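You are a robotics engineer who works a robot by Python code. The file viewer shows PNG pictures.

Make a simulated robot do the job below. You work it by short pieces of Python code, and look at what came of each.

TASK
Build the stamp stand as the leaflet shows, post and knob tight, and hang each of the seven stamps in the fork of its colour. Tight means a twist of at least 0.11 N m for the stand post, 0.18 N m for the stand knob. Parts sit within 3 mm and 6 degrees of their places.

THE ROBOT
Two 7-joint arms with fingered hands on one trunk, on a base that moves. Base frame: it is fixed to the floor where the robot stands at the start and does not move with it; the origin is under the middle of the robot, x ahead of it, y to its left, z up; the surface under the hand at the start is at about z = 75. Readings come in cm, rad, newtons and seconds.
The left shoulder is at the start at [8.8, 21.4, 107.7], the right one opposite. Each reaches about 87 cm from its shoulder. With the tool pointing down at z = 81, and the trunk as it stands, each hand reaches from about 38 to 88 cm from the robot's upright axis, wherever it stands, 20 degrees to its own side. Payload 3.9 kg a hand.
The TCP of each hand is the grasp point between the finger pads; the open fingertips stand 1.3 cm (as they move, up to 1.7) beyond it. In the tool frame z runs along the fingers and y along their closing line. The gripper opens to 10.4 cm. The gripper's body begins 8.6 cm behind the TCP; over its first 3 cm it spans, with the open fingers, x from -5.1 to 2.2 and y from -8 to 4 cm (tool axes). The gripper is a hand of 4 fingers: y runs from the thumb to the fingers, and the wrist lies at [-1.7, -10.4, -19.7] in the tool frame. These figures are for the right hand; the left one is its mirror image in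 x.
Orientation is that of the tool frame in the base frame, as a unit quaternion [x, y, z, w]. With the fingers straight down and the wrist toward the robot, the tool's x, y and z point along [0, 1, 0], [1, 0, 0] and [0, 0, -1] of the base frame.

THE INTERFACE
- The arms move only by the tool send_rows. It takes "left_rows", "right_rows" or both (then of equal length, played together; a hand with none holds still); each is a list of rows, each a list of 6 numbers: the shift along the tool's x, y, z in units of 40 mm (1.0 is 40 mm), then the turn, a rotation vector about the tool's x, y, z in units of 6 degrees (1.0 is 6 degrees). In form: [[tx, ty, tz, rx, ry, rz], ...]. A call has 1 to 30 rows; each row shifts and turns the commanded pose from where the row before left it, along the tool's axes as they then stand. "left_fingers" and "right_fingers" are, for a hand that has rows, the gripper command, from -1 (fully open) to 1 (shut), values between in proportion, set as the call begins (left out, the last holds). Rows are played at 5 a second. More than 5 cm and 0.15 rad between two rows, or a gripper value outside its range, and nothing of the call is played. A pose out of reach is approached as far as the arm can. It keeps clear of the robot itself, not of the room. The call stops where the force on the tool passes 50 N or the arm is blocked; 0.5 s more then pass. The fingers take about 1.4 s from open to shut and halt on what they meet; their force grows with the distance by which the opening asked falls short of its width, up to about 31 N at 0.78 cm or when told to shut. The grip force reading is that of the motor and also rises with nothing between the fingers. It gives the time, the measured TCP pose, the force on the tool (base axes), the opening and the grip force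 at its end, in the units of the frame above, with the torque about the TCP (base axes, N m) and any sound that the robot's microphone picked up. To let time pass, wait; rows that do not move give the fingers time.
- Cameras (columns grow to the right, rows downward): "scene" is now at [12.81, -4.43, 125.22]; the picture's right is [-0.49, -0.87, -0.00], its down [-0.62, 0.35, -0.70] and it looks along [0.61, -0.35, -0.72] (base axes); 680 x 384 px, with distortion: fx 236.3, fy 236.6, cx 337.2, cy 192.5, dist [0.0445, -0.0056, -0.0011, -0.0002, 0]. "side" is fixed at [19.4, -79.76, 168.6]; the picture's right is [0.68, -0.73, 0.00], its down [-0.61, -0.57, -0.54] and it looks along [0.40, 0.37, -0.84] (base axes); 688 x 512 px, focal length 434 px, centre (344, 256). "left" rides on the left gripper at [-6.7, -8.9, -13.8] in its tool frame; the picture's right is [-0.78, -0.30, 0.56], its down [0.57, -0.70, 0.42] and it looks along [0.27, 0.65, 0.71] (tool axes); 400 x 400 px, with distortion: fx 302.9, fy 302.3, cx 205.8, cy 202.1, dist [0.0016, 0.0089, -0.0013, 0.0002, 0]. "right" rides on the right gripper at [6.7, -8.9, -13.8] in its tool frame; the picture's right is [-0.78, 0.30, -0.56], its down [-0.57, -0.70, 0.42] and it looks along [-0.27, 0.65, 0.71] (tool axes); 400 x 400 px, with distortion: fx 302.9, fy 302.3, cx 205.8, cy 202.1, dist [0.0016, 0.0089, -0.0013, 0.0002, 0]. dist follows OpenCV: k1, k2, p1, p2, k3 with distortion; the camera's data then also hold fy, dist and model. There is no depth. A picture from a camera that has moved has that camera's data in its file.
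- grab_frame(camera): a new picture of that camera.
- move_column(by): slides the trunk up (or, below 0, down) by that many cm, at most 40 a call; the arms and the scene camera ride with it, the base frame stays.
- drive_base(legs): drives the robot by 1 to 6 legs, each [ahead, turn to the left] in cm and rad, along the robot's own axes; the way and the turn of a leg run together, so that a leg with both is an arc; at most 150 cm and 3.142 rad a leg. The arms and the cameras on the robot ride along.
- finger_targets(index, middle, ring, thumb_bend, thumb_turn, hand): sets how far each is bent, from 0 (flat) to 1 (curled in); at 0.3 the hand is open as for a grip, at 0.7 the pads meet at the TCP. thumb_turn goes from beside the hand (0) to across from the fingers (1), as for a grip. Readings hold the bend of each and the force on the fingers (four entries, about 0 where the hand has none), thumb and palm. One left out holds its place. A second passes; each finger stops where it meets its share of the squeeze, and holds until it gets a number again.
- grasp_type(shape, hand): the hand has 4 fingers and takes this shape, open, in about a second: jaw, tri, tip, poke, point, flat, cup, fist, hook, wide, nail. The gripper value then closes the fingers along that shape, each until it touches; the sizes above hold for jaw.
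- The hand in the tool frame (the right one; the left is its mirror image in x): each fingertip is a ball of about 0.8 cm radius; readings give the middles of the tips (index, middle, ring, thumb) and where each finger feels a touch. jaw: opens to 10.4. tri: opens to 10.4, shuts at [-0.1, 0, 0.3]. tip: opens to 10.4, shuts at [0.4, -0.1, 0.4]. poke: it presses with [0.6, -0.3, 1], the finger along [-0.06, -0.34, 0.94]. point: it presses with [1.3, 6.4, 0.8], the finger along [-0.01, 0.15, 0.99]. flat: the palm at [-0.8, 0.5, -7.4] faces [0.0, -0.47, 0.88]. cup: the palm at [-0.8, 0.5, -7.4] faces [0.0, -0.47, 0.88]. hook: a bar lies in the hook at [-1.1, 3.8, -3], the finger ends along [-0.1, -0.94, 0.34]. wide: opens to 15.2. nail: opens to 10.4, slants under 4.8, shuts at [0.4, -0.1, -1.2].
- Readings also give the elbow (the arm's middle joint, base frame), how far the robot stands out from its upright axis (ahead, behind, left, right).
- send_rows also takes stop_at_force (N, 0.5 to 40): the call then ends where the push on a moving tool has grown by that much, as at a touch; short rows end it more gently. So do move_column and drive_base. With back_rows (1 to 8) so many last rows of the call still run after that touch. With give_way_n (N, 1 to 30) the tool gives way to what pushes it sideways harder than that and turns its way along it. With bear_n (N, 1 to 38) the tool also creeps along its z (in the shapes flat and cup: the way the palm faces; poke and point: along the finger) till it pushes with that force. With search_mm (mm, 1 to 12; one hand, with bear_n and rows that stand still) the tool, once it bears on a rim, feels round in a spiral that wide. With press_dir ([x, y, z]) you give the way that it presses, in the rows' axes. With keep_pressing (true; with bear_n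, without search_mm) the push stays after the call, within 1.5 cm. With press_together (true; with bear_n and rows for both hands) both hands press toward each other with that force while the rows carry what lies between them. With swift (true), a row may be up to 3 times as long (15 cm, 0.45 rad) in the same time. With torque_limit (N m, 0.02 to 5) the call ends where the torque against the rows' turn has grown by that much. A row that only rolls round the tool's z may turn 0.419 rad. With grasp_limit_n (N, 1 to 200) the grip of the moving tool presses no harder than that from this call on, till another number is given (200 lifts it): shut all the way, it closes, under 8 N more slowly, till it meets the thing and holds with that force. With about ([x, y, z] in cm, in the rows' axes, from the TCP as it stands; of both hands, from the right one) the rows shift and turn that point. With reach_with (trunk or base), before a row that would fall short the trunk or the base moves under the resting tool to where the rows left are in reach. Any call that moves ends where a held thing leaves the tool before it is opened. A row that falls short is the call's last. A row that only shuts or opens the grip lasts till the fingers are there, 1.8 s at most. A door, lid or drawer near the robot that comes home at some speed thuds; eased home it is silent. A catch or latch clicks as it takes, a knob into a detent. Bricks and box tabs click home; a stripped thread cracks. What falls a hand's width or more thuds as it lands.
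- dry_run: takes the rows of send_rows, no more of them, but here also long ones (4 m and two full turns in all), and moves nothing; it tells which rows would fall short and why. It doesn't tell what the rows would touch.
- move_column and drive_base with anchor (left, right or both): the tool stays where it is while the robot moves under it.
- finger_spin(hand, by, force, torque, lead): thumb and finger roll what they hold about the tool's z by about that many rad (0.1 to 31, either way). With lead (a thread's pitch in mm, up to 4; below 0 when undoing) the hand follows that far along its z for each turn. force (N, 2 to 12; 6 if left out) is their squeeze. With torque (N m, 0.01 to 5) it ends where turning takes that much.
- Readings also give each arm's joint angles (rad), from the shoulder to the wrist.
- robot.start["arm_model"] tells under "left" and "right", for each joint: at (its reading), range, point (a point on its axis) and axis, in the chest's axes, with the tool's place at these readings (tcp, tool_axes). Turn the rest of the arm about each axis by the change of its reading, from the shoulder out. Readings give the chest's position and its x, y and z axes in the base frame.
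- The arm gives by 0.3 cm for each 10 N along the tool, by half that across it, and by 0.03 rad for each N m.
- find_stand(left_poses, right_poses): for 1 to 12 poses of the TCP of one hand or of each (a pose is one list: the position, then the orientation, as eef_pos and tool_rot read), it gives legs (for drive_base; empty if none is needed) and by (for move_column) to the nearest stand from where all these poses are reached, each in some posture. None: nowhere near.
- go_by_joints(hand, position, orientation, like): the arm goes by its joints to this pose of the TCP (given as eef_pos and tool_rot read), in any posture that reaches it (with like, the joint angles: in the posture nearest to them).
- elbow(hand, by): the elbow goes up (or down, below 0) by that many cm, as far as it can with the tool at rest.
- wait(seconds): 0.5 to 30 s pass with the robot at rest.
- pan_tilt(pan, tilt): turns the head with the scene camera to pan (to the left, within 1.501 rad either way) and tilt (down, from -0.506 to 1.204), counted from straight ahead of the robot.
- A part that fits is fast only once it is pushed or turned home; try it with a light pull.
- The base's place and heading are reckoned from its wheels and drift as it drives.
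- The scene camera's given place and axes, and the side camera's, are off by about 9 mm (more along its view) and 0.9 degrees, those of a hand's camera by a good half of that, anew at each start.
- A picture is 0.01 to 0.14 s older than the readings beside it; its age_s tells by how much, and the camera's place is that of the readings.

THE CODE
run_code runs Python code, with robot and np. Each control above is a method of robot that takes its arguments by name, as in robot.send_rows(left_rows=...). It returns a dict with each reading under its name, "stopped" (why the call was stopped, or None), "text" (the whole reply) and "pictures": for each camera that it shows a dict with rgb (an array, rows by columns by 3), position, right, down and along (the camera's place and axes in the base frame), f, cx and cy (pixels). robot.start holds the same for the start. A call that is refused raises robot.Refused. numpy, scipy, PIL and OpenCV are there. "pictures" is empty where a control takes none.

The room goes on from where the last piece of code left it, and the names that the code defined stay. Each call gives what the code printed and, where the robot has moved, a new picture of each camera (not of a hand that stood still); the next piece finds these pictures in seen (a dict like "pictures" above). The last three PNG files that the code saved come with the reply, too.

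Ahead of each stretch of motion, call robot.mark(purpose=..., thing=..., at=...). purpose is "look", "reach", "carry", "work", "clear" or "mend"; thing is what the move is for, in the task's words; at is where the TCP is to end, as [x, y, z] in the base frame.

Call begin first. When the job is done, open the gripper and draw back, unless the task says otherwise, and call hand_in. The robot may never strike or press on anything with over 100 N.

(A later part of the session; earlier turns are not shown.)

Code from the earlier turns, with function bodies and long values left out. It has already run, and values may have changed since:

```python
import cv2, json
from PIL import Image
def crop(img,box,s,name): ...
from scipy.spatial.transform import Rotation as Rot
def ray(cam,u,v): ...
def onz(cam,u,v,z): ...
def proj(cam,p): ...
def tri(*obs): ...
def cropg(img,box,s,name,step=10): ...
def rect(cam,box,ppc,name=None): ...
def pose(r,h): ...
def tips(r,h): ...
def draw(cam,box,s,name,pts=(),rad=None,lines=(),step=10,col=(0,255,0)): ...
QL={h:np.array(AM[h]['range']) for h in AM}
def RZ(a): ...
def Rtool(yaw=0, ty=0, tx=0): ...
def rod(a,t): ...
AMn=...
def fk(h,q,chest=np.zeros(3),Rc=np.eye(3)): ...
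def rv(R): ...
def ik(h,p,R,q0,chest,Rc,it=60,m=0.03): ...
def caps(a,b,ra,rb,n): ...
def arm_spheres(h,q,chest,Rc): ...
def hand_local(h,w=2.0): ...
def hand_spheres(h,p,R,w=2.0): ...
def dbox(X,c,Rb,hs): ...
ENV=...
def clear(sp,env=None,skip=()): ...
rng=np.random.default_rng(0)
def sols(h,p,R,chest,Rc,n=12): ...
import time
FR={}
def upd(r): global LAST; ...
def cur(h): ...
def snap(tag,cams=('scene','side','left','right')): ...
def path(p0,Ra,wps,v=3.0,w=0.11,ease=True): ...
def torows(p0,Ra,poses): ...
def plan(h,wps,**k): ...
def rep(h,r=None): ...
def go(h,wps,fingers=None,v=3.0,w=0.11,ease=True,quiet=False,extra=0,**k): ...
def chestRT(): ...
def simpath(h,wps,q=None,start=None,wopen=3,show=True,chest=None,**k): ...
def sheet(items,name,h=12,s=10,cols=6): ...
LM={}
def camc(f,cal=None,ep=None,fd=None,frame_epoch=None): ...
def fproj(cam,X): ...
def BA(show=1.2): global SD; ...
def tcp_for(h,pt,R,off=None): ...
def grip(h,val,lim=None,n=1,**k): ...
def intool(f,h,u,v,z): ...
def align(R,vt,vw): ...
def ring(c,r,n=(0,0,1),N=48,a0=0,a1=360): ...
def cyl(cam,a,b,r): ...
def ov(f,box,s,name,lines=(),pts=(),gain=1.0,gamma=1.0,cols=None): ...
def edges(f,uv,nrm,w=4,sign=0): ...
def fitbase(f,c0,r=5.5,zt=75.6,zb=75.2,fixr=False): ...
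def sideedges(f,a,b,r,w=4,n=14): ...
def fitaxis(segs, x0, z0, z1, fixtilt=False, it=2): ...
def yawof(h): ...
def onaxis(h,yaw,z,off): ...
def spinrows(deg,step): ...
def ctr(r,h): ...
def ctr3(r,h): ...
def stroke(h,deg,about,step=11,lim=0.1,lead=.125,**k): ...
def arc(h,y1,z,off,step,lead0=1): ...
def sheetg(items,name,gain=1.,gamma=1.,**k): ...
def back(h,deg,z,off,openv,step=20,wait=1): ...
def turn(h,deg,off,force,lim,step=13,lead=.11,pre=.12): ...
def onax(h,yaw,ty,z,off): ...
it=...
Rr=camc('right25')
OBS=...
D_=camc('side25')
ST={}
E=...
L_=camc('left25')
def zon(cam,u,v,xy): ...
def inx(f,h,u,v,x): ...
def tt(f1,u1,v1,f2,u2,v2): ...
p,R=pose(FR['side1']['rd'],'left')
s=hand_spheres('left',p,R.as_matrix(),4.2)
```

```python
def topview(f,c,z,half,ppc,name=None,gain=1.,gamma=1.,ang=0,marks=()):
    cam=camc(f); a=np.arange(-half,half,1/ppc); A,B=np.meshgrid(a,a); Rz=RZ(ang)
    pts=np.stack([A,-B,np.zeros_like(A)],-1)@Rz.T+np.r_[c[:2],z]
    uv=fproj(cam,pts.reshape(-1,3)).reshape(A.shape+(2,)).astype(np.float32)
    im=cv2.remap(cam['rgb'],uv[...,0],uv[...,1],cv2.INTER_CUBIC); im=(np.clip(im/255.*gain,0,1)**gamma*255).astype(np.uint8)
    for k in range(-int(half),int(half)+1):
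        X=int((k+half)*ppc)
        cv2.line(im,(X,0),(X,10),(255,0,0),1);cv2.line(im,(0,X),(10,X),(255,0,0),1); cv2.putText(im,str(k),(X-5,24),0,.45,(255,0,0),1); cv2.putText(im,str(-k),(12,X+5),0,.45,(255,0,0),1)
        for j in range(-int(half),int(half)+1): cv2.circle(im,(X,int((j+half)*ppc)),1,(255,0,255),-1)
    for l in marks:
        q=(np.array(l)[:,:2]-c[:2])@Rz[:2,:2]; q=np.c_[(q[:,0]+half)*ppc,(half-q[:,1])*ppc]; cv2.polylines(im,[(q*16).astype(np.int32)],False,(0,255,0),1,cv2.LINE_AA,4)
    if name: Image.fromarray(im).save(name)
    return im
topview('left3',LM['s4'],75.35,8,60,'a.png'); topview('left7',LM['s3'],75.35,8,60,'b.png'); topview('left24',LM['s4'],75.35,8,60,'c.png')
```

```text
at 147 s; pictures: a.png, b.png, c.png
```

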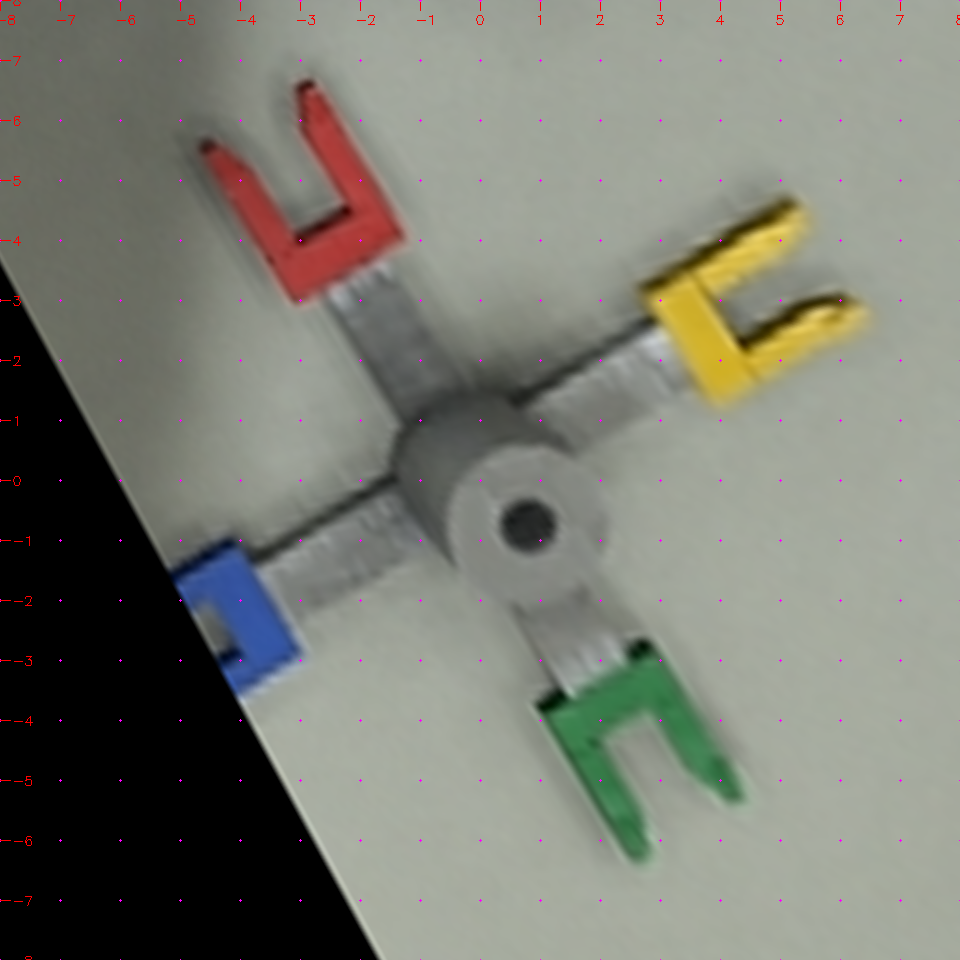

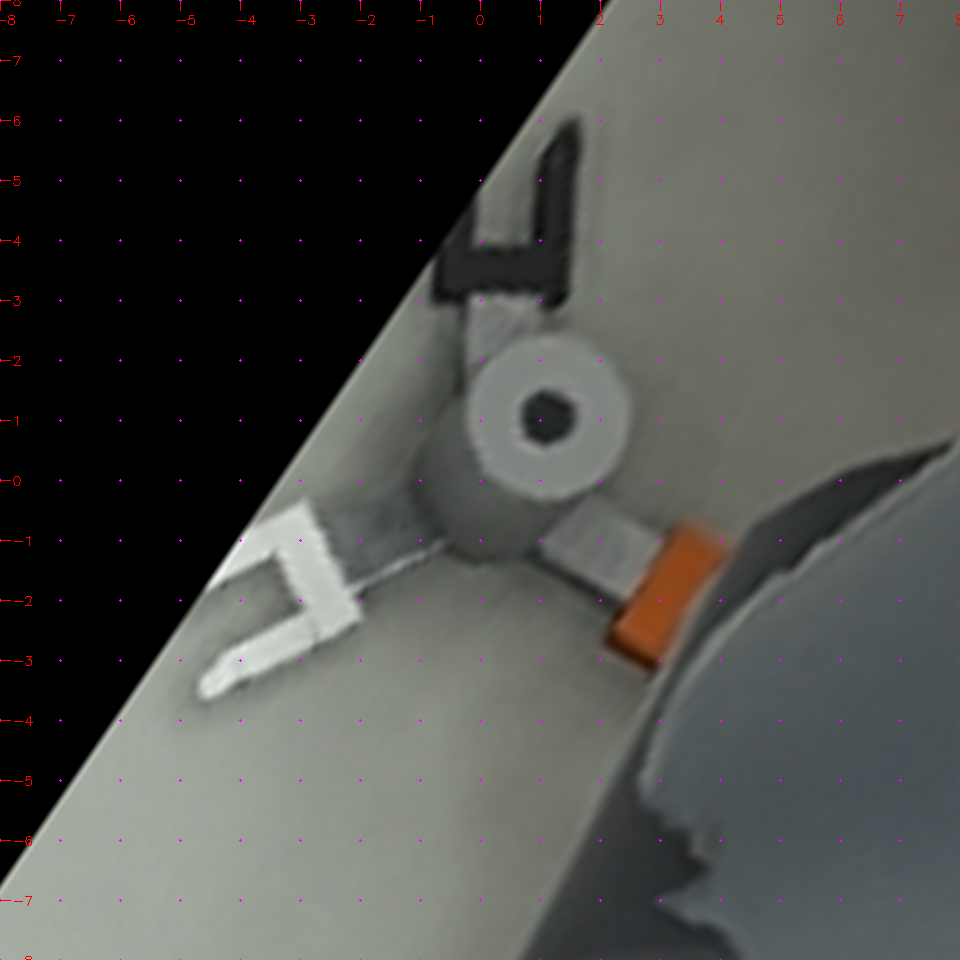

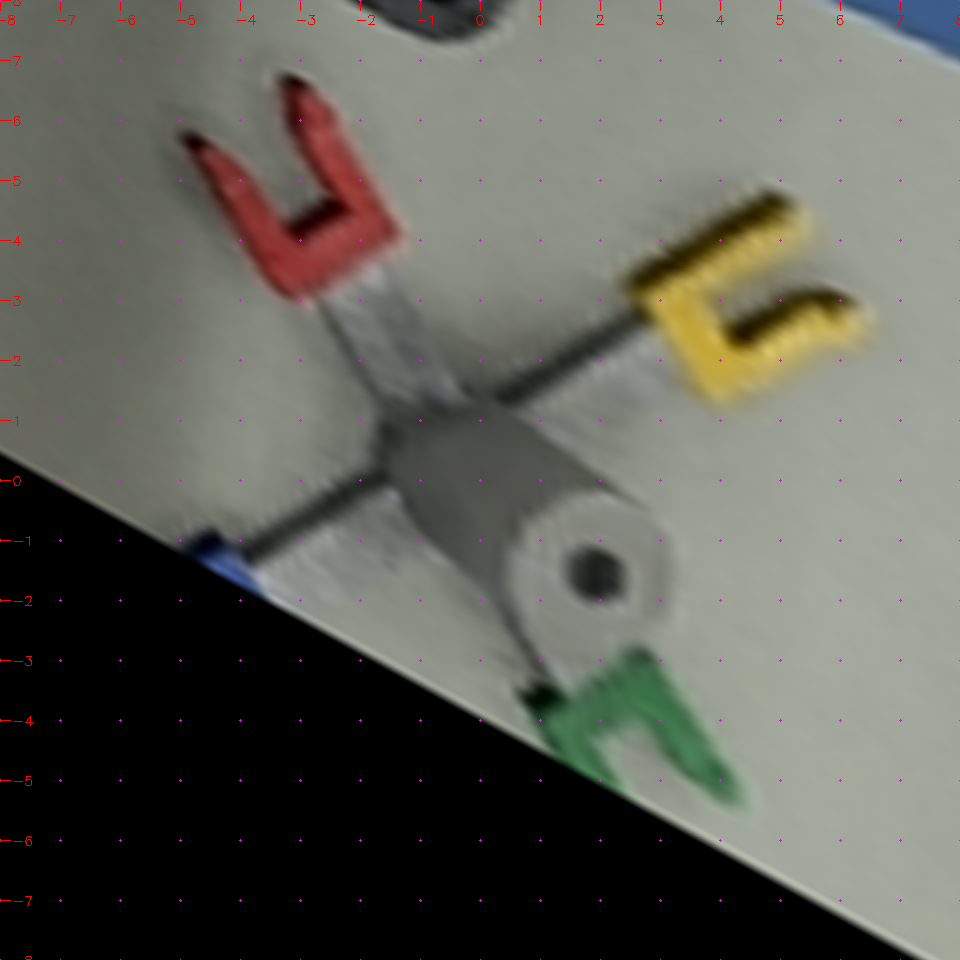

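```python
def hand_local(h,w=2.0,shape='tip'):
    y=w/2+.8; S_=[]
    def fing(x0,x1): return [caps((x0,3,-8.3),(x0,3.4+.3*y,-3.3),1.1,.95,5),caps((x0,3.4+.3*y,-3.3),((x0+x1)/2,1.6+.75*y,-.9),.95,.85,3),caps(((x0+x1)/2,1.6+.75*y,-.9),(x1,y,.4),.85,.8,3)]
    def curl(x0,x1): return [caps((x0,3,-8.3),(x0,2.8,-3),1.1,.95,5),caps((x0,2.8,-3),(x1,.3,-3),.95,.85,3),caps((x1,.3,-3),(x1,-.4,-5),.85,.8,3)]
    S_+=fing(1.1,.8)+(curl(-1.1,-1.1) if shape=='tip' else fing(-1.1,-1.1))+curl(-3.4,-3.0)
    for x0 in (.7,-1.3,-3.3): S_+=[caps((x0,1.8,-9.2),(x0*.7-.4,-3,-12.5),1.7,2.0,4)]
    S_+=[caps((.2,-2.9,-9.3),(.2,-3.1-.4*y,-4.7),1.7,1.25,4),caps((.2,-3.1-.4*y,-4.7),(.1,-1.8-.73*y,-2),1.25,1,3),caps((.1,-1.8-.73*y,-2),(0,-y,.3),1,.8,3),[[7.1,-10,-15.4,2.4],[3.5,-8.5,-15.5,1.2],[-1.7,-5.5,-13,3.8],[-1.7,-7.1,-15.3,4.0],[-1.7,-10.4,-19.7,4.7]]]
    S_=np.vstack(S_)
    if h=='left': S_[:,0]*=-1
    return S_
def hand_spheres(h,p,R,w=2.0,shape='tip'):
    s=hand_local(h,w,shape); return np.c_[s[:,:3]@R.T+p,s[:,3]]
TL=np.array([53.62,-17.63,101.5]);TR=np.array([49.2,-59.7,101.45]);BR=np.array([34.4,-57.8,75.2])
ex=(TR-TL)/np.linalg.norm(TR-TL); ey=BR-TR; ey-=ex*(ey@ex); print(np.linalg.norm(TR-TL),np.linalg.norm(ey)); ey/=np.linalg.norm(ey); ez=np.cross(ex,ey)
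ENV['leaf']=(TL+ex*21.15+ey*15.1,np.c_[ex,ey,ez],np.array([21.2,15.2,.35]))
def zbox(x,y,z0,z1,ang,hx,hy): return (np.array([x,y,(z0+z1)/2]),RZ(ang),np.array([hx,hy,(z1-z0)/2]))
ENV.update(bluebox=zbox(74.2,-11.9,75,83.3,-6,2.2,6.5),redbox=zbox(73.5,8.5,75,83.3,-6,2.5,6.7),tray=zbox(51.8,-79.3,75,79,-9,5,11.5),stick=zbox(36.7,-77,75,83.5,-9,2.6,6.3),stickb=zbox(36.6,-77,75,76,-9,3.6,7.6),rack=zbox(63.1,-12,75,75.9,-9,1.9,5.9))
def stampenv(names): 
    e={}
    for n in names:
        p,a=ST[n]; e[n+'h']=zbox(p[0],p[1],75,80.1,0,.9,.9); e[n+'b']=zbox(p[0],p[1],75,76.4,a,1.85,.85)
    return e
ZL,ZU=84.5,92.3
LOW=dict(blue=45,green=135,yellow=225,red=315); UP=dict(white=30,orange=150,black=270)
def standenv(c,yaw,hung=(),upper=True):
    e={'base':zbox(c[0],c[1],75,76.3,0,5.3,5.3),'post':zbox(c[0],c[1],75,95.1 if upper else 94.5,0,.9,.9)}
    if upper: e['knob']=zbox(c[0],c[1],ZU-.4,95.1,0,1.3,1.3)
    for n,a in list(LOW.items())+(list(UP.items()) if upper else []):
        lo=n in LOW; z=ZL if lo else ZU; r1=6.9 if lo else 5.85; d=RZ(a+yaw)[:2,0]; m=c[:2]+d*(r1-1.5); m2=c[:2]+d*2
        e['f'+n]=zbox(m[0],m[1],z-.4,z,a+yaw,1.5,1.05); e['a'+n]=zbox(m2[0],m2[1],z-.4,z,a+yaw,2,.6)
        if n in hung:
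            m=c[:2]+d*(r1-1.72); e['s'+n]=zbox(m[0],m[1],z-3.4,z+1.8,a+yaw,.9,.9); e['b'+n]=zbox(m[0],m[1],z-3.4,z-2,a+yaw,.85,1.85)
    return e
def bclear(X,r,env):
    # X: (N,M,3)
    out=np.full(X.shape[0],99.)
    for k,(c,Rb,hs) in env.items():
        q=np.abs((X-c)@Rb)-hs; d=np.linalg.norm(np.maximum(q,0),axis=-1)+np.minimum(q.max(-1),0)-r; out=np.minimum(out,d.min(1))
    return out
def bfk(h,Q):
    P0,A0,at,tcp0,Rt0=AMn[h]; N=len(Q); R=np.tile(np.eye(3),(N,1,1)); t=np.zeros((N,3)); pts=np.zeros((N,7,3));axs=np.zeros((N,7,3))
    for i in range(7):
        pts[:,i]=R@P0[i]+t; axs[:,i]=R@A0[i]; a=A0[i]; K=np.array([[0,-a[2],a[1]],[a[2],0,-a[0]],[-a[1],a[0],0]]); th=(Q[:,i]-at[i])[:,None,None]
        Ri=np.eye(3)+np.sin(th)*K+(1-np.cos(th))*(K@K); Rn=R@Ri; t=t+R@P0[i]-Rn@P0[i]; R=Rn
    return R@tcp0+t,R@Rt0,pts,axs
def bik(h,Pc,Rc_,Q,it=30,m=.12):
    lo,hi=QL[h][:,0]+m,QL[h][:,1]-m; Q=np.clip(Q,lo,hi)
    for k in range(it):
        t,Rt,pts,axs=bfk(h,Q); e=np.c_[Pc-t,20*Rot.from_matrix(Rc_@Rt.transpose(0,2,1)).as_rotvec()]; n=np.linalg.norm(e,axis=1)
        if k==it-1: break
        e*=np.minimum(1,14/(n+1e-9))[:,None]
        J=np.concatenate([np.cross(axs,t[:,None]-pts),20*axs],2).transpose(0,2,1)
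        for _ in range(2):
            dq=(J.transpose(0,2,1)@np.linalg.solve(J@J.transpose(0,2,1)+3*np.eye(6),e[...,None]))[...,0]
            J=J*~(((Q<=lo)&(dq<0))|((Q>=hi)&(dq>0)))[:,None,:]
        Q=np.clip(Q+dq,lo,hi)
    return Q,n,pts,axs
def barm(h,pts,axs):
    sg=1 if h=='left' else -1; fe=pts[:,5]+sg*6*axs[:,5]; X=[];r=[]
    for a,b,ra,rb,n in [(pts[:,2],pts[:,3],5.5,5.5,4),(pts[:,3],pts[:,4],5.5,4.5,3),(pts[:,4],fe,4.0,3.6,9),(fe,pts[:,5],3.8,4.6,2)]:
        for s in np.linspace(0,1,n): X.append(a*(1-s)+b*s); r.append(ra*(1-s)+rb*s)
    return np.stack(X,1),np.array(r)
def beval(h,Ps,Rs,base,env,ns=10,full=False):
    # best arm clearance for each pose, from base=(x,y,chest z,heading deg)
    N=len(Ps); c=np.array(base[:3],float); Rc=RZ(base[3]); Pc=np.repeat((Ps-c)@Rc,ns,0); Rr=np.repeat(Rc.T@Rs,ns,0)
    Q=rng.uniform([0.3,.2,-2.4,.6,-2.6,-1.6,-2.8],[2.6,2.2,-.3,2.2,2.6,1.6,2.8],(N*ns,7))
    Q,n,pts,axs=bik(h,Pc,Rr,Q); X,r=barm(h,pts,axs)
    body={'chest':(np.array([-2,0,-12.]),np.eye(3),np.array([15,14,30.]))}
    cl=np.minimum(bclear(X@Rc.T+c,r,env),bclear(X[:,4:],r[4:],body)+1); cl[(n>.15)|(Q[:,3]<.45)]=-99
    cl=cl.reshape(N,ns); Q=Q.reshape(N,ns,7)
    if full: return cl,Q
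    i=cl.argmax(1); return cl[np.arange(N),i],Q[np.arange(N),i]
def bhand(h,Ps,Rs,env,w=2,shape='tip',drop=0):
    s=hand_local(h,w,shape); X=np.einsum('nij,mj->nmi',Rs,s[:,:3])+Ps[:,None]; return bclear(X,s[:,3],env)
AX=np.array([50.1,-5.55])
# hand poses relative to a fork pointing along +x: clearance at the stand
G=[(a,ty,tx) for a in range(0,360,15) for ty in range(-60,61,10) for tx in (-15,0,15)]
GR=np.array([Rtool(*g) for g in G]); PIN=np.array([.35,-.05,.33])
def forkclear(n,hung,h='right'):
    lo=n in LOW; a=(LOW if lo else UP)[n]; env=standenv(np.zeros(2),-a,hung); z=(ZL if lo else ZU)+1.15; r=5.15 if lo else 4.15; pin=PIN*[1 if h=='right' else -1,1,1]
    own={k:env.pop(k) for k in ('f'+n,'a'+n)}
    cl=np.minimum(bhand(h,np.array([r,0,z])-GR@pin,GR,env,3.2),bhand(h,np.array([r+2.5,0,z+.3])-GR@pin,GR,env,1.7))
    return np.minimum(cl,bhand(h,np.array([r,0,z])-GR@pin,GR,own,1.7)+.6)
order=['yellow','green','blue','red','orange','white','black']; FC={}
for i,n in enumerate(order):
    FC[n]=forkclear(n,order[:i]); print(n)
    for a in range(0,360,15):
        ok=[(g[1],g[2]) for g,c_ in zip(G,FC[n]) if g[0]==a and c_>.5]
        if n in('yellow','green','blue','orange'): print('  a',a,'tx0:',[t for t,x in ok if x==0],'tx-15:',[t for t,x in ok if x==-15],'tx15:',[t for t,x in ok if x==15])
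```

```text
42.30158153071822 30.192963774237892
yellow
  a 0 tx0: [] tx-15: [] tx15: [60]
  a 15 tx0: [50, 60] tx-15: [] tx15: [30, 40, 50, 60]
  a 30 tx0: [40, 50, 60] tx-15: [] tx15: [10, 20, 30, 40, 50, 60]
  a 45 tx0: [20, 30, 40, 50, 60] tx-15: [] tx15: [0, 10, 20, 30, 40, 50, 60]
  a 60 tx0: [10, 20, 30, 40, 50, 60] tx-15: [20, 30, 40] tx15: [0, 10, 20, 30, 40, 50, 60]
  a 75 tx0: [20, 30, 40, 50, 60] tx-15: [10, 20, 30, 40, 50, 60] tx15: [0, 10, 20, 30, 40, 50, 60]
  a 90 tx0: [20, 30, 40, 50, 60] tx-15: [20, 30, 40, 50, 60] tx15: [10, 20, 30, 40, 50, 60]
  a 105 tx0: [30, 40, 50, 60] tx-15: [30, 40, 50, 60] tx15: [20, 30, 40, 50, 60]
  a 120 tx0: [40, 50, 60] tx-15: [50, 60] tx15: [30, 40, 50, 60]
  a 135 tx0: [40, 50, 60] tx-15: [] tx15: [40, 50, 60]
  a 150 tx0: [50, 60] tx-15: [] tx15: [60]
  a 165 tx0: [] tx-15: [] tx15: []
  a 180 tx0: [] tx-15: [-60, -50] tx15: []
  a 195 tx0: [] tx-15: [-60, -50, -40] tx15: []
  a 210 tx0: [-60] tx-15: [-60, -50, -40, -30] tx15: []
  a 225 tx0: [-60, -50, -40] tx-15: [-60, -50, -40, -30] tx15: []
  a 240 tx0: [-60, -50, -40] tx-15: [-60, -50, -40, -30] tx15: []
  a 255 tx0: [-60, -50, -40, -30] tx-15: [-60, -50, -40, -30] tx15: [-40]
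  a 270 tx0: [-60, -50, -40, -30] tx-15: [-60, -50, -40] tx15: [-60, -50, -40, -30]
  a 285 tx0: [-60, -50, -40, -30] tx-15: [-60, -50, -40] tx15: [-60, -50]
  a 300 tx0: [-60, -50, -40] tx-15: [-60, -50] tx15: []
  a 315 tx0: [-60, -50, -40] tx-15: [] tx15: []
  a 330 tx0: [-60, -50] tx-15: [] tx15: []
  a 345 tx0: [-50] tx-15: [] tx15: []
green
  a 0 tx0: [] tx-15: [] tx15: [30, 40, 50, 60]
  a 15 tx0: [20, 30, 40, 50, 60] tx-15: [] tx15: [20, 30, 40, 50, 60]
  a 30 tx0: [10, 20, 30, 40, 50, 60] tx-15: [] tx15: [10, 20, 30, 40, 50, 60]
  a 45 tx0: [10, 20, 30, 40, 50, 60] tx-15: [] tx15: [10, 20, 30, 40, 50, 60]
  a 60 tx0: [10, 20, 30, 40, 50, 60] tx-15: [20, 30, 40] tx15: [10, 20, 30, 40, 50, 60]
  a 75 tx0: [20, 30, 40, 50, 60] tx-15: [30, 40, 50, 60] tx15: [0, 10, 20, 30, 40, 50, 60]
  a 90 tx0: [20, 30, 40, 50, 60] tx-15: [30, 40, 50, 60] tx15: [10, 20, 30, 40, 50, 60]
  a 105 tx0: [30, 40, 50, 60] tx-15: [30, 40, 50, 60] tx15: [10, 20, 30, 40, 50, 60]
  a 120 tx0: [30, 40, 50, 60] tx-15: [50, 60] tx15: [10, 20, 30, 40, 50, 60]
  a 135 tx0: [30, 40, 50, 60] tx-15: [] tx15: [20, 30, 40, 50, 60]
  a 150 tx0: [40, 50, 60] tx-15: [] tx15: [60]
  a 165 tx0: [] tx-15: [] tx15: []
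  a 180 tx0: [] tx-15: [-60] tx15: []
  a 195 tx0: [-60] tx-15: [-60] tx15: []
  a 210 tx0: [-60, -50] tx-15: [-60, -50] tx15: []
  a 225 tx0: [-60, -50] tx-15: [-60, -50] tx15: []
  a 240 tx0: [-60, -50] tx-15: [-60] tx15: []
  a 255 tx0: [-60] tx-15: [-60] tx15: [-40]
  a 270 tx0: [-60] tx-15: [-60] tx15: [-60, -50, -40]
  a 285 tx0: [-60] tx-15: [-60] tx15: [-60, -50]
  a 300 tx0: [-60] tx-15: [-60] tx15: []
  a 315 tx0: [-60] tx-15: [] tx15: []
  a 330 tx0: [] tx-15: [] tx15: []
  a 345 tx0: [] tx-15: [] tx15: []
blue
  a 0 tx0: [] tx-15: [] tx15: [40, 50, 60]
  a 15 tx0: [40, 50, 60] tx-15: [] tx15: [40, 50, 60]
  a 30 tx0: [30, 40, 50, 60] tx-15: [] tx15: [40, 50, 60]
  a 45 tx0: [20, 30, 40, 50, 60] tx-15: [10] tx15: [40, 50, 60]
  a 60 tx0: [30, 40, 50, 60] tx-15: [10, 20, 30, 40] tx15: [30, 40, 50, 60]
  a 75 tx0: [20, 30, 40, 50, 60] tx-15: [0, 10, 20, 30, 40, 50, 60] tx15: [30, 40, 50, 60]
  a 90 tx0: [20, 30, 40, 50, 60] tx-15: [0, 10, 20, 30, 40, 50, 60] tx15: [20, 30, 40, 50, 60]
  a 105 tx0: [10, 20, 30, 40, 50, 60] tx-15: [0, 10, 20, 30, 40, 50, 60] tx15: [20, 30, 40, 50, 60]
  a 120 tx0: [10, 20, 30, 40, 50, 60] tx-15: [10, 50, 60] tx15: [20, 30, 40, 50, 60]
  a 135 tx0: [10, 20, 30, 40, 50, 60] tx-15: [10] tx15: [20, 30, 40, 50, 60]
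  a 150 tx0: [20, 30, 40, 50, 60] tx-15: [] tx15: [60]
  a 165 tx0: [] tx-15: [] tx15: []
  a 180 tx0: [] tx-15: [] tx15: []
  a 195 tx0: [] tx-15: [] tx15: []
  a 210 tx0: [] tx-15: [] tx15: []
  a 225 tx0: [] tx-15: [] tx15: []
  a 240 tx0: [] tx-15: [] tx15: []
  a 255 tx0: [] tx-15: [] tx15: []
  a 270 tx0: [-60] tx-15: [-60] tx15: [-60]
  a 285 tx0: [-60] tx-15: [-60] tx15: [-60]
  a 300 tx0: [-60, -50] tx-15: [-60] tx15: []
  a 315 tx0: [-60, -50] tx-15: [-60] tx15: []
  a 330 tx0: [-60, -50] tx-15: [] tx15: []
  a 345 tx0: [-60, -50] tx-15: [] tx15: []
red
orange
  a 0 tx0: [] tx-15: [] tx15: []
  a 15 tx0: [] tx-15: [] tx15: []
  a 30 tx0: [] tx-15: [] tx15: [50, 60]
  a 45 tx0: [10, 20, 30, 40, 50, 60] tx-15: [0, 10] tx15: [0, 10, 20, 30, 40, 50, 60]
  a 60 tx0: [-20, -10, 0, 10, 20, 30, 40, 50, 60] tx-15: [-50, -40, -30, -20, -10, 0, 10, 20, 30, 40] tx15: [-20, -10, 0, 10, 20, 30, 40, 50, 60]
  a 75 tx0: [-50, -40, -30, -20, -10, 0, 10, 20, 30, 40, 50, 60] tx-15: [-60, -50, -40, -30, -20, -10, 0, 10, 20, 30, 40, 50, 60] tx15: [-30, -20, -10, 0, 10, 20, 30, 40, 50, 60]
  a 90 tx0: [-60, -50, -40, -30, -20, -10, 0, 10, 20, 30, 40, 50, 60] tx-15: [-50, -40, -30, -20, -10, 0, 10, 20, 30, 40, 50, 60] tx15: [-50, -40, -30, -20, -10, 0, 10, 20, 30, 40, 50, 60]
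  a 105 tx0: [-50, -40, -30, -20, -10, 0, 10, 20, 30, 40, 50, 60] tx-15: [-20, -10, 0, 10, 20, 30, 40, 50, 60] tx15: [-50, -10, 0, 10, 20, 30, 40, 50, 60]
  a 120 tx0: [0, 10, 20, 30, 40, 50, 60] tx-15: [10, 50, 60] tx15: []
  a 135 tx0: [] tx-15: [] tx15: []
  a 150 tx0: [] tx-15: [] tx15: []
  a 165 tx0: [] tx-15: [] tx15: []
  a 180 tx0: [] tx-15: [] tx15: []
  a 195 tx0: [] tx-15: [] tx15: []
  a 210 tx0: [] tx-15: [] tx15: []
  a 225 tx0: [-60, -50, -40, -30, -20, -10, 0] tx-15: [-60, -50, -40, -30, -20, -10, 0, 10] tx15: []
  a 240 tx0: [-60, -50, -40, -30, -20, -10, 0] tx-15: [-60, -50, -40, -30, -20, -10, 0] tx15: [-20, -10]
  a 255 tx0: [-60, -50, -40, -30, -20, -10, 0] tx-15: [-60, -50, -40, -30, -20, -10, 0] tx15: [-40, -30, -20, -10]
  a 270 tx0: [-60, -50, -40, -30, -20, -10, 0] tx-15: [-60, -50, -40, -30, -20, -10, 0] tx15: [-60, -50, -40, -30, -20, -10, 0]
  a 285 tx0: [-60, -50, -40, -30, -20, -10, 0] tx-15: [-60, -50, -40, -30, -20, -10, 0] tx15: [-60, -50, -10, 0]
  a 300 tx0: [-60, -50, -40, -30, -20, -10, 0] tx-15: [-20, -10, 0] tx15: []
  a 315 tx0: [] tx-15: [] tx15: []
  a 330 tx0: [] tx-15: [] tx15: []
  a 345 tx0: [] tx-15: [] tx15: []
white
black
at 147 s; pictures: none, as the robot has not moved
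```

```python
GI={g:i for i,g in enumerate(G)}; GA=np.array(G)
AENV={k:ENV[k] for k in ('leaf','wall','lwall','sill','table','stick','bluebox','redbox')}
def pickhand(n,gone):
    env={**ENV,**stampenv([m for m in ST if m!=n and m not in gone])}; Ps=np.r_[ST[n][0][:2],79.5]-GR@PIN
    return Ps,np.minimum(bhand('right',Ps,GR,env,3.5),bhand('right',Ps+[0,0,4],GR,env,1.7))
PH={n:pickhand(n,order[:i]) for i,n in enumerate(order)}
def evalbase(base,ns=6,names=order):
    PK_={}
    for n in names:
        Ps,hc=PH[n]; m=hc>.8; cl=np.full(len(G),-99.); cl[m]=beval('right',Ps[m],GR[m],base,AENV,ns)[0]; PK_[n]=np.minimum(cl,hc+1.5)
    PL={}
    for lo,z in ((1,85.6),(0,93.4)):
        d=np.array([RZ(g[0]-90 if g[1]>=0 else g[0]+90)[:,0] for g in G]); Ps=np.r_[AX,z]+d*5.5-GR@PIN; hc=bhand('right',Ps,GR,ENV,3); m=hc>.8
        cl=np.full(len(G),-99.); cl[m]=beval('right',Ps[m],GR[m],base,{**AENV,'st':zbox(*AX,75,95,0,5,5)},ns)[0]; PL[lo]=np.minimum(cl,hc+1.5)
    return PK_,PL
def table(PK_,PL,free=False):
    T_={}
    for n in PK_:
        row=[]
        for phi in range(0,360,15):
            best=(-9,None)
            for g,c_ in zip(G,FC[n]):
                if c_<.5: continue
                pl=PL[int(n in LOW)][GI[((g[0]+phi)%360,g[1],g[2])]]
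                if pl<=best[0]: continue
                for y in (range(0,360,15) if free else [int(round((ST[n][1]+g[0]-90+k)/15))*15%360 for k in (0,180)]):
                    v=min(pl,PK_[n][GI[(y,g[1],g[2])]],4)
                    if v>best[0]: best=(v,g,y)
            row.append(best)
        T_[n]=row
    return T_
def showT(T_):
    print('       ',' '.join('%4d'%p for p in range(0,360,15)))
    for n,row in T_.items(): print('%7s'%n,' '.join('%4.1f'%b[0] if b[0]>0 else '   .' for b in row))
t0=time.time(); EV={}
for base in [(4,-30,117,-8)]:
    EV[base]=evalbase(base); print(base,time.time()-t0); showT(table(*EV[base]))
    for n in order:
        v=EV[base][0][n]; print(n,{ty:sorted({g[0] for g,c_ in zip(G,v) if c_>2 and g[1]==ty}) for ty in (-40,-20,0,20,30,40)})
```

```text
(4, -30, 117, -8) 11.711627006530762
           0   15   30   45   60   75   90  105  120  135  150  165  180  195  210  225  240  255  270  285  300  315  330  345
 yellow  3.8  3.8  3.8    .    .    .    .    .  1.4  4.0  4.0  4.0  4.0  4.0  3.9  4.0  4.0  4.0  4.0  3.3  2.7  2.7  2.3  2.5
  green  2.3  2.3  3.0  3.2    .    .    .    .  0.4  4.0  4.0  4.0  3.6  3.5  3.0  2.6  2.7  2.9  3.3  3.5  3.2  3.2  2.9  2.6
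   blue    .    .    .    .    .    .  4.0  4.0  4.0  4.0  4.0  4.0  4.0  3.5  3.6  2.6  3.4  4.0  3.1  3.2  2.9  3.2  3.2    .
    red    .    .    .    .    .    .    .  4.0  4.0  4.0  4.0  4.0  4.0  4.0  3.4  1.7    .    .    .  2.9  2.4  2.5    .    .
 orange  3.9  3.9  3.9  3.9  3.9  3.9  3.9  3.9  3.8  3.8  3.9  3.9  3.9  3.9  3.9  3.9  3.9  3.9  3.9  3.9  3.8  3.8  3.9  3.9
  white  4.0  4.0  4.0  4.0  3.5  3.4  3.1  3.6  4.0  4.0  4.0  4.0  4.0  4.0  4.0  4.0  4.0  4.0  4.0  3.6  4.0  4.0  4.0  4.0
  black  4.0  4.0  4.0  4.0  4.0  4.0  4.0  4.0  4.0  4.0  4.0  4.0  4.0  4.0  4.0  4.0  4.0  4.0  4.0  4.0  4.0  4.0  4.0  4.0
yellow {-40: [105, 120, 135, 165, 345], -20: [75, 90, 105, 120, 135, 150, 180, 195, 210, 240, 255, 300, 315, 345], 0: [0, 15, 60, 75, 90, 105, 120, 135, 150, 165, 180, 195, 210, 225, 240, 255, 270, 285, 300, 315], 20: [15, 30, 45, 60, 75, 210, 225, 240], 30: [0, 15, 30, 45, 60], 40: [0, 15, 30, 45]}
green {-40: [0, 15, 75, 90, 105, 120, 135, 150, 165, 180, 195, 330, 345], -20: [0, 15, 30, 45, 75, 90, 105, 120, 135, 150, 165, 180, 195, 210, 225, 240, 255, 270, 285, 300, 330, 345], 0: [0, 15, 30, 45, 60, 75, 90, 105, 120, 135, 150, 165, 180, 195, 210, 225, 240, 270, 285, 300, 330, 345], 20: [0, 15, 180, 195, 210, 255, 270, 285, 300, 315, 330, 345], 30: [0, 15, 180, 195, 210, 225, 270, 285, 300, 315, 330, 345], 40: [0, 15, 180, 195, 210, 270, 285, 300, 315, 330, 345]}
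blue {-40: [0, 15, 30, 45, 60, 75, 90, 105, 120, 135, 150, 165, 180, 210, 225, 240, 300, 315, 330, 345], -20: [0, 15, 30, 45, 60, 75, 90, 105, 120, 135, 150, 165, 180, 195, 210, 225, 240, 255, 285, 300, 315, 330], 0: [0, 15, 30, 45, 60, 75, 90, 105, 120, 135, 150, 165, 180, 195, 210, 225, 240, 255, 270, 285, 300, 345], 20: [0, 60, 75, 90, 105, 120, 135, 150, 165, 180, 195, 210, 225, 240, 255, 270, 285, 300, 315, 345], 30: [0, 75, 90, 105, 135, 150, 165, 195, 210, 225, 240, 255, 270, 285, 300, 315, 330, 345], 40: [0, 180, 195, 210, 225, 240, 255, 270, 285, 300, 315, 330, 345]}
red {-40: [0, 15, 30, 45, 60, 75, 90, 105, 120, 135, 345], -20: [0, 15, 30, 45, 60, 75, 90, 105, 315, 330, 345], 0: [0, 15, 30, 45, 270, 285, 300, 315, 330, 345], 20: [0, 15, 30, 255, 270, 285, 300, 315, 330, 345], 30: [0, 15, 30, 240, 255, 270, 285, 300, 315, 330, 345], 40: [0, 15, 240, 255, 270, 285, 300, 315, 330, 345]}
orange {-40: [105, 120, 135, 150, 165, 180, 315], -20: [30, 105, 120, 135, 150, 165, 180, 195], 0: [15, 105, 120, 135, 150, 165, 180, 195, 210], 20: [0, 15, 30, 105, 120, 135, 150, 165, 180, 195, 210, 225], 30: [0, 30, 105, 135, 150, 165, 180, 195, 210, 345], 40: [165, 195]}
white {-40: [135, 150, 165, 180, 195, 210, 225, 240, 255, 270], -20: [120, 135, 150, 165, 180, 195, 210], 0: [0, 15, 30, 45, 60, 75, 90, 105, 120, 135, 345], 20: [0, 15, 30, 45, 60, 75, 90, 105, 120, 135, 300, 315, 330, 345], 30: [0, 15, 30, 45, 60, 75, 90, 105, 120, 135, 315, 330, 345], 40: [45, 60, 75, 90, 105, 120, 135, 330, 345]}
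black {-40: [75, 90, 105, 120, 135, 150, 165, 180, 300, 315, 330], -20: [60, 75, 90, 105, 120, 135, 150, 165, 180, 195, 210, 225, 240, 255, 270, 285, 300, 315, 330, 345], 0: [60, 75, 90, 105, 120, 135, 150, 165, 180, 195, 210, 225, 240, 255, 270, 285], 20: [0, 15, 30, 45, 60, 75, 90, 180, 195, 225, 240, 255], 30: [15, 30, 45, 60, 180, 195, 210, 225, 345], 40: [0, 15, 30, 45, 180, 195, 345]}
at 147 s; pictures: none, as the robot has not moved
```

```python
PINL=PIN*[-1,1,1]
def scan(h,pt,Rs,base,w=4,env=None,ns=10,shape='tip'):
    Rs=np.array(Rs); Ps=np.array(pt)-Rs@(PIN if h=='right' else PINL); e={k:v for k,v in ENV.items() if k not in('table','rack')}; e.update(env or {})
    return np.minimum(beval(h,Ps,Rs,base,{**AENV,**(env or {})},ns)[0],bhand(h,Ps,Rs,e,w,shape)+1.5)
def fmt(v): return ' '.join('%4.1f'%x if x>0 else '   .' for x in v)
ys=list(range(-105,106,15)); y2=list(range(-180,180,30)); stp={'st':zbox(*AX,75,94.5,0,1,1)}
for base in [(4,-30,116,-8),(5,-22,116,-8),(5,-24,116,5),(3,-36,116,0),(4,-30,110,-8)]:
    print(base); print('        ',' '.join('%4d'%y for y in ys))
    print('s4 pick ',fmt(scan('left',(73.2,-29.2,76.1),[Rtool(y,-25) for y in ys],base,env=stp)))
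    print('s4 top  ',fmt(scan('left',(*AX,96),[Rtool(y,-25) for y in ys],base)))
    print('s4 down ',fmt(scan('left',(*AX,85.2),[Rtool(y,-25) for y in ys],base)))
    print('spacer  ',fmt(scan('left',(62.9,-15.5,81),[Rtool(y) for y in ys],base,env=stp)))
    print('s3      ',fmt(scan('left',(59.1,12.8,76.1),[Rtool(y) for y in ys],base,env=stp)))
    print('knob R  ',fmt(scan('right',(67.2,-70.4,75.9),[Rtool(y) for y in ys],base)))
    print('        ',' '.join('%4d'%y for y in y2))
    print('turn R  ',fmt(scan('right',(*AX,95),[Rtool(y) for y in y2],base)))
    print('turn L  ',fmt(scan('left',(*AX,95),[Rtool(y) for y in y2],base)))
```

```text
(4, -30, 116, -8)
         -105  -90  -75  -60  -45  -30  -15    0   15   30   45   60   75   90  105
s4 pick     .    .    .    .  2.0  2.1  2.6  3.0  2.7  2.4  1.1  1.5  2.8  2.0    .
s4 top    8.0  8.2  8.5  9.2  9.9 10.7 11.4 12.2    . 11.4    .    .    .  8.7  8.1
s4 down   8.0  8.5  9.3 10.3 11.3 12.2 12.9 12.4 11.7 10.8    .  0.6  5.4  3.2  1.7
spacer    6.1  4.6  2.8  3.5  3.1  0.0    .    .    .    .    .    .  0.4  3.1  5.9
s3        9.0  8.6  8.1  7.9  8.0  8.4  8.7  8.5  7.4  6.2  6.9  5.0  4.1  4.7  6.6
knob R    0.6  4.7  5.8  6.4  6.2  5.5  5.2  5.3  5.7  6.2  7.0  6.5    .    .    .
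         -180 -150 -120  -90  -60  -30    0   30   60   90  120  150
turn R      .    .    .    .    .  7.7  8.7  9.6  7.7  7.1  8.4    .
turn L    9.1  7.8  8.0  8.3  8.3  9.7 11.7 11.1  8.4  8.2  7.1  7.7
(5, -22, 116, -8)
         -105  -90  -75  -60  -45  -30  -15    0   15   30   45   60   75   90  105
s4 pick     .    .    .    .  2.0  2.1  2.6  3.0  3.1  2.2  1.7  1.7  0.9    .    .
s4 top    8.0  8.2  8.5  9.2  9.9 10.7 11.4 12.2    .    .    . 10.1  9.3  8.7  8.1
s4 down   8.0  8.5  9.3 10.3 11.3 12.2 12.9 12.4 11.7    .    .  7.7  5.4  3.2  1.1
spacer    6.1  4.6  2.8  3.5  3.1  0.0    .    .    .    .    .    .  0.4  3.1  5.9
s3        9.0  8.6  8.1  7.9  8.0  8.4  8.7  8.5  7.4  6.2  6.9  5.0  4.1  4.7  3.1
knob R      .  3.8  4.6  5.0  6.2  5.5  5.2  5.3  5.7  6.2    .    .    .    .    .
         -180 -150 -120  -90  -60  -30    0   30   60   90  120  150
turn R      .    .    .    .  8.4  7.7  8.7  9.6  7.7  7.1  8.4  8.4
turn L    9.1  7.8  8.0  8.3  8.3  9.7 11.7 11.1  8.4  8.2  7.1  7.7
(5, -24, 116, 5)
         -105  -90  -75  -60  -45  -30  -15    0   15   30   45   60   75   90  105
s4 pick     .    .    .    .    .  2.1  2.6  3.0  3.1  0.5    .    .    .    .    .
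s4 top    8.0  8.2  8.5  9.2  9.9 10.7 11.4 12.2 12.1    . 10.7 10.1  9.3  8.7  8.1
s4 down   8.0  8.5  9.3 10.3 11.3 12.2 12.9 12.4 11.7 10.8  9.9  7.7  5.4  3.2  1.7
spacer    6.1  4.6  2.8  3.5  3.1  0.0    .    .    .    .    .    .  0.4  3.1  5.6
s3        9.0  8.6  8.1  7.9  8.0  8.4  8.7  8.5  7.4  6.2  6.9  5.0  4.1  4.7  6.6
knob R    4.2  5.7  6.6  6.1  6.2  5.5  5.2  5.3  5.7  6.2  7.0  5.8    .    .    .
         -180 -150 -120  -90  -60  -30    0   30   60   90  120  150
turn R   11.4 10.2  8.6  8.1  8.4  7.7  8.7  9.6  7.7  7.1  8.4  8.4
turn L    9.1  7.8  8.0  8.3  8.3  9.7 11.7 11.1  8.4  8.2  7.1  7.7
(3, -36, 116, 0)
         -105  -90  -75  -60  -45  -30  -15    0   15   30   45   60   75   90  105
s4 pick     .    .    .    .    .  1.7  2.5  3.0  2.4  1.7  1.5  1.5  1.6    .    .
s4 top    8.0  8.2  8.5  9.2  9.9 10.7 11.4 12.2 12.1 11.4 10.7 10.1  9.3  8.7  8.1
s4 down   8.0  8.5  9.3 10.3 11.3 12.2 12.9 12.4 11.7 10.8  9.9  7.7  5.4  3.2  1.7
spacer    6.1  4.6  2.8  3.5  3.1  0.0    .    .    .    .    .    .  0.4  3.1  5.9
s3          .    .  8.1  7.9  8.0  8.4  8.7  8.5  7.4  6.2  6.9  5.0  4.1  4.7  6.6
knob R    4.2  5.8  6.6  7.0  6.2  5.5  5.2  5.3  5.7  6.2  7.0  8.0  8.0    .    .
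         -180 -150 -120  -90  -60  -30    0   30   60   90  120  150
turn R      .    .    .    .    .    .  8.7  9.6  7.7  7.1  8.4    .
turn L    9.1  7.8  8.0  8.3  8.3  9.7 11.7 11.1  8.4  8.2  7.1  7.7
(4, -30, 110, -8)
         -105  -90  -75  -60  -45  -30  -15    0   15   30   45   60   75   90  105
s4 pick     .    .    .  2.4  2.0  2.1  2.6  3.0  3.1  0.7  2.1    .    .  2.1    .
s4 top    8.0  8.2  8.5  9.2  9.9 10.7 11.4 12.2 12.1 11.4    .    .  9.3  8.7  8.1
s4 down   8.0  8.5  9.3 10.3 11.3 12.2 12.9 12.4 11.7 10.8    .    .    .  3.2    .
spacer    6.1  4.6  2.8  3.5  1.8  0.0    .    .    .    .    .    .  0.4  3.1  5.9
s3        9.0  8.6  8.1  7.9  8.0  8.4  8.7  8.5  7.4  6.2  6.9  5.0  4.1  4.7  6.6
knob R    3.9  0.3  5.7  6.0  2.5  4.6  5.2  5.3  5.7  6.2  7.0  8.0    .    .    .
         -180 -150 -120  -90  -60  -30    0   30   60   90  120  150
turn R      .    .    .    .    .  7.7  8.7  9.6  7.7  7.1  8.4    .
turn L    9.1  7.8  8.0  8.3  8.3  9.7 11.7 11.1  8.4  8.2    .  7.7
at 147 s; pictures: none, as the robot has not moved
```

```python
S0=camc('scene0'); S1=camc('scene25')
print('foot',onz(S0,399,317,0),onz(S1,394.5,323,0),'shelf joint',tri((S0,412.5,293),(S1,406.5,303)))
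for n,(u,v) in dict(a=(240,308),b=(470,224)).items(): print('edge',onz(S0,u,v,75))
cropg(FR['scene25']['rgb'],(360,240,470,340),9,'a.png')
D_=camc('side25')
fp=lambda hx,hy,r,z,c=(-.35,-.16):np.array([[c[0]+sx*(hx-r)+r*np.cos(t),c[1]+sy*(hy-r)+r*np.sin(t),z] for sx,sy,t0 in [(1,1,0),(-1,1,90),(-1,-1,180),(1,-1,270),(1,1,360)] for t in np.radians(np.linspace(t0,t0+90,6))])
ov('side25',(30,290,260,512),4,'b.png',[fp(23.5,23.5,10,5),fp(23.5,23.5,10,20)],gain=1.3,gamma=.8,cols=[(0,255,0),(255,0,0)])
```

```text
foot [ 29.08 -49.48   0.  ] [ 29.53 -49.48   0.  ] shelf joint (array([ 29.01, -48.77,  30.91]), array([0.02, 0.02]))
edge [36.08  4.01 75.  ]
edge [ 27.38 -53.79  75.  ]
at 147 s; pictures: a.png, b.png
```

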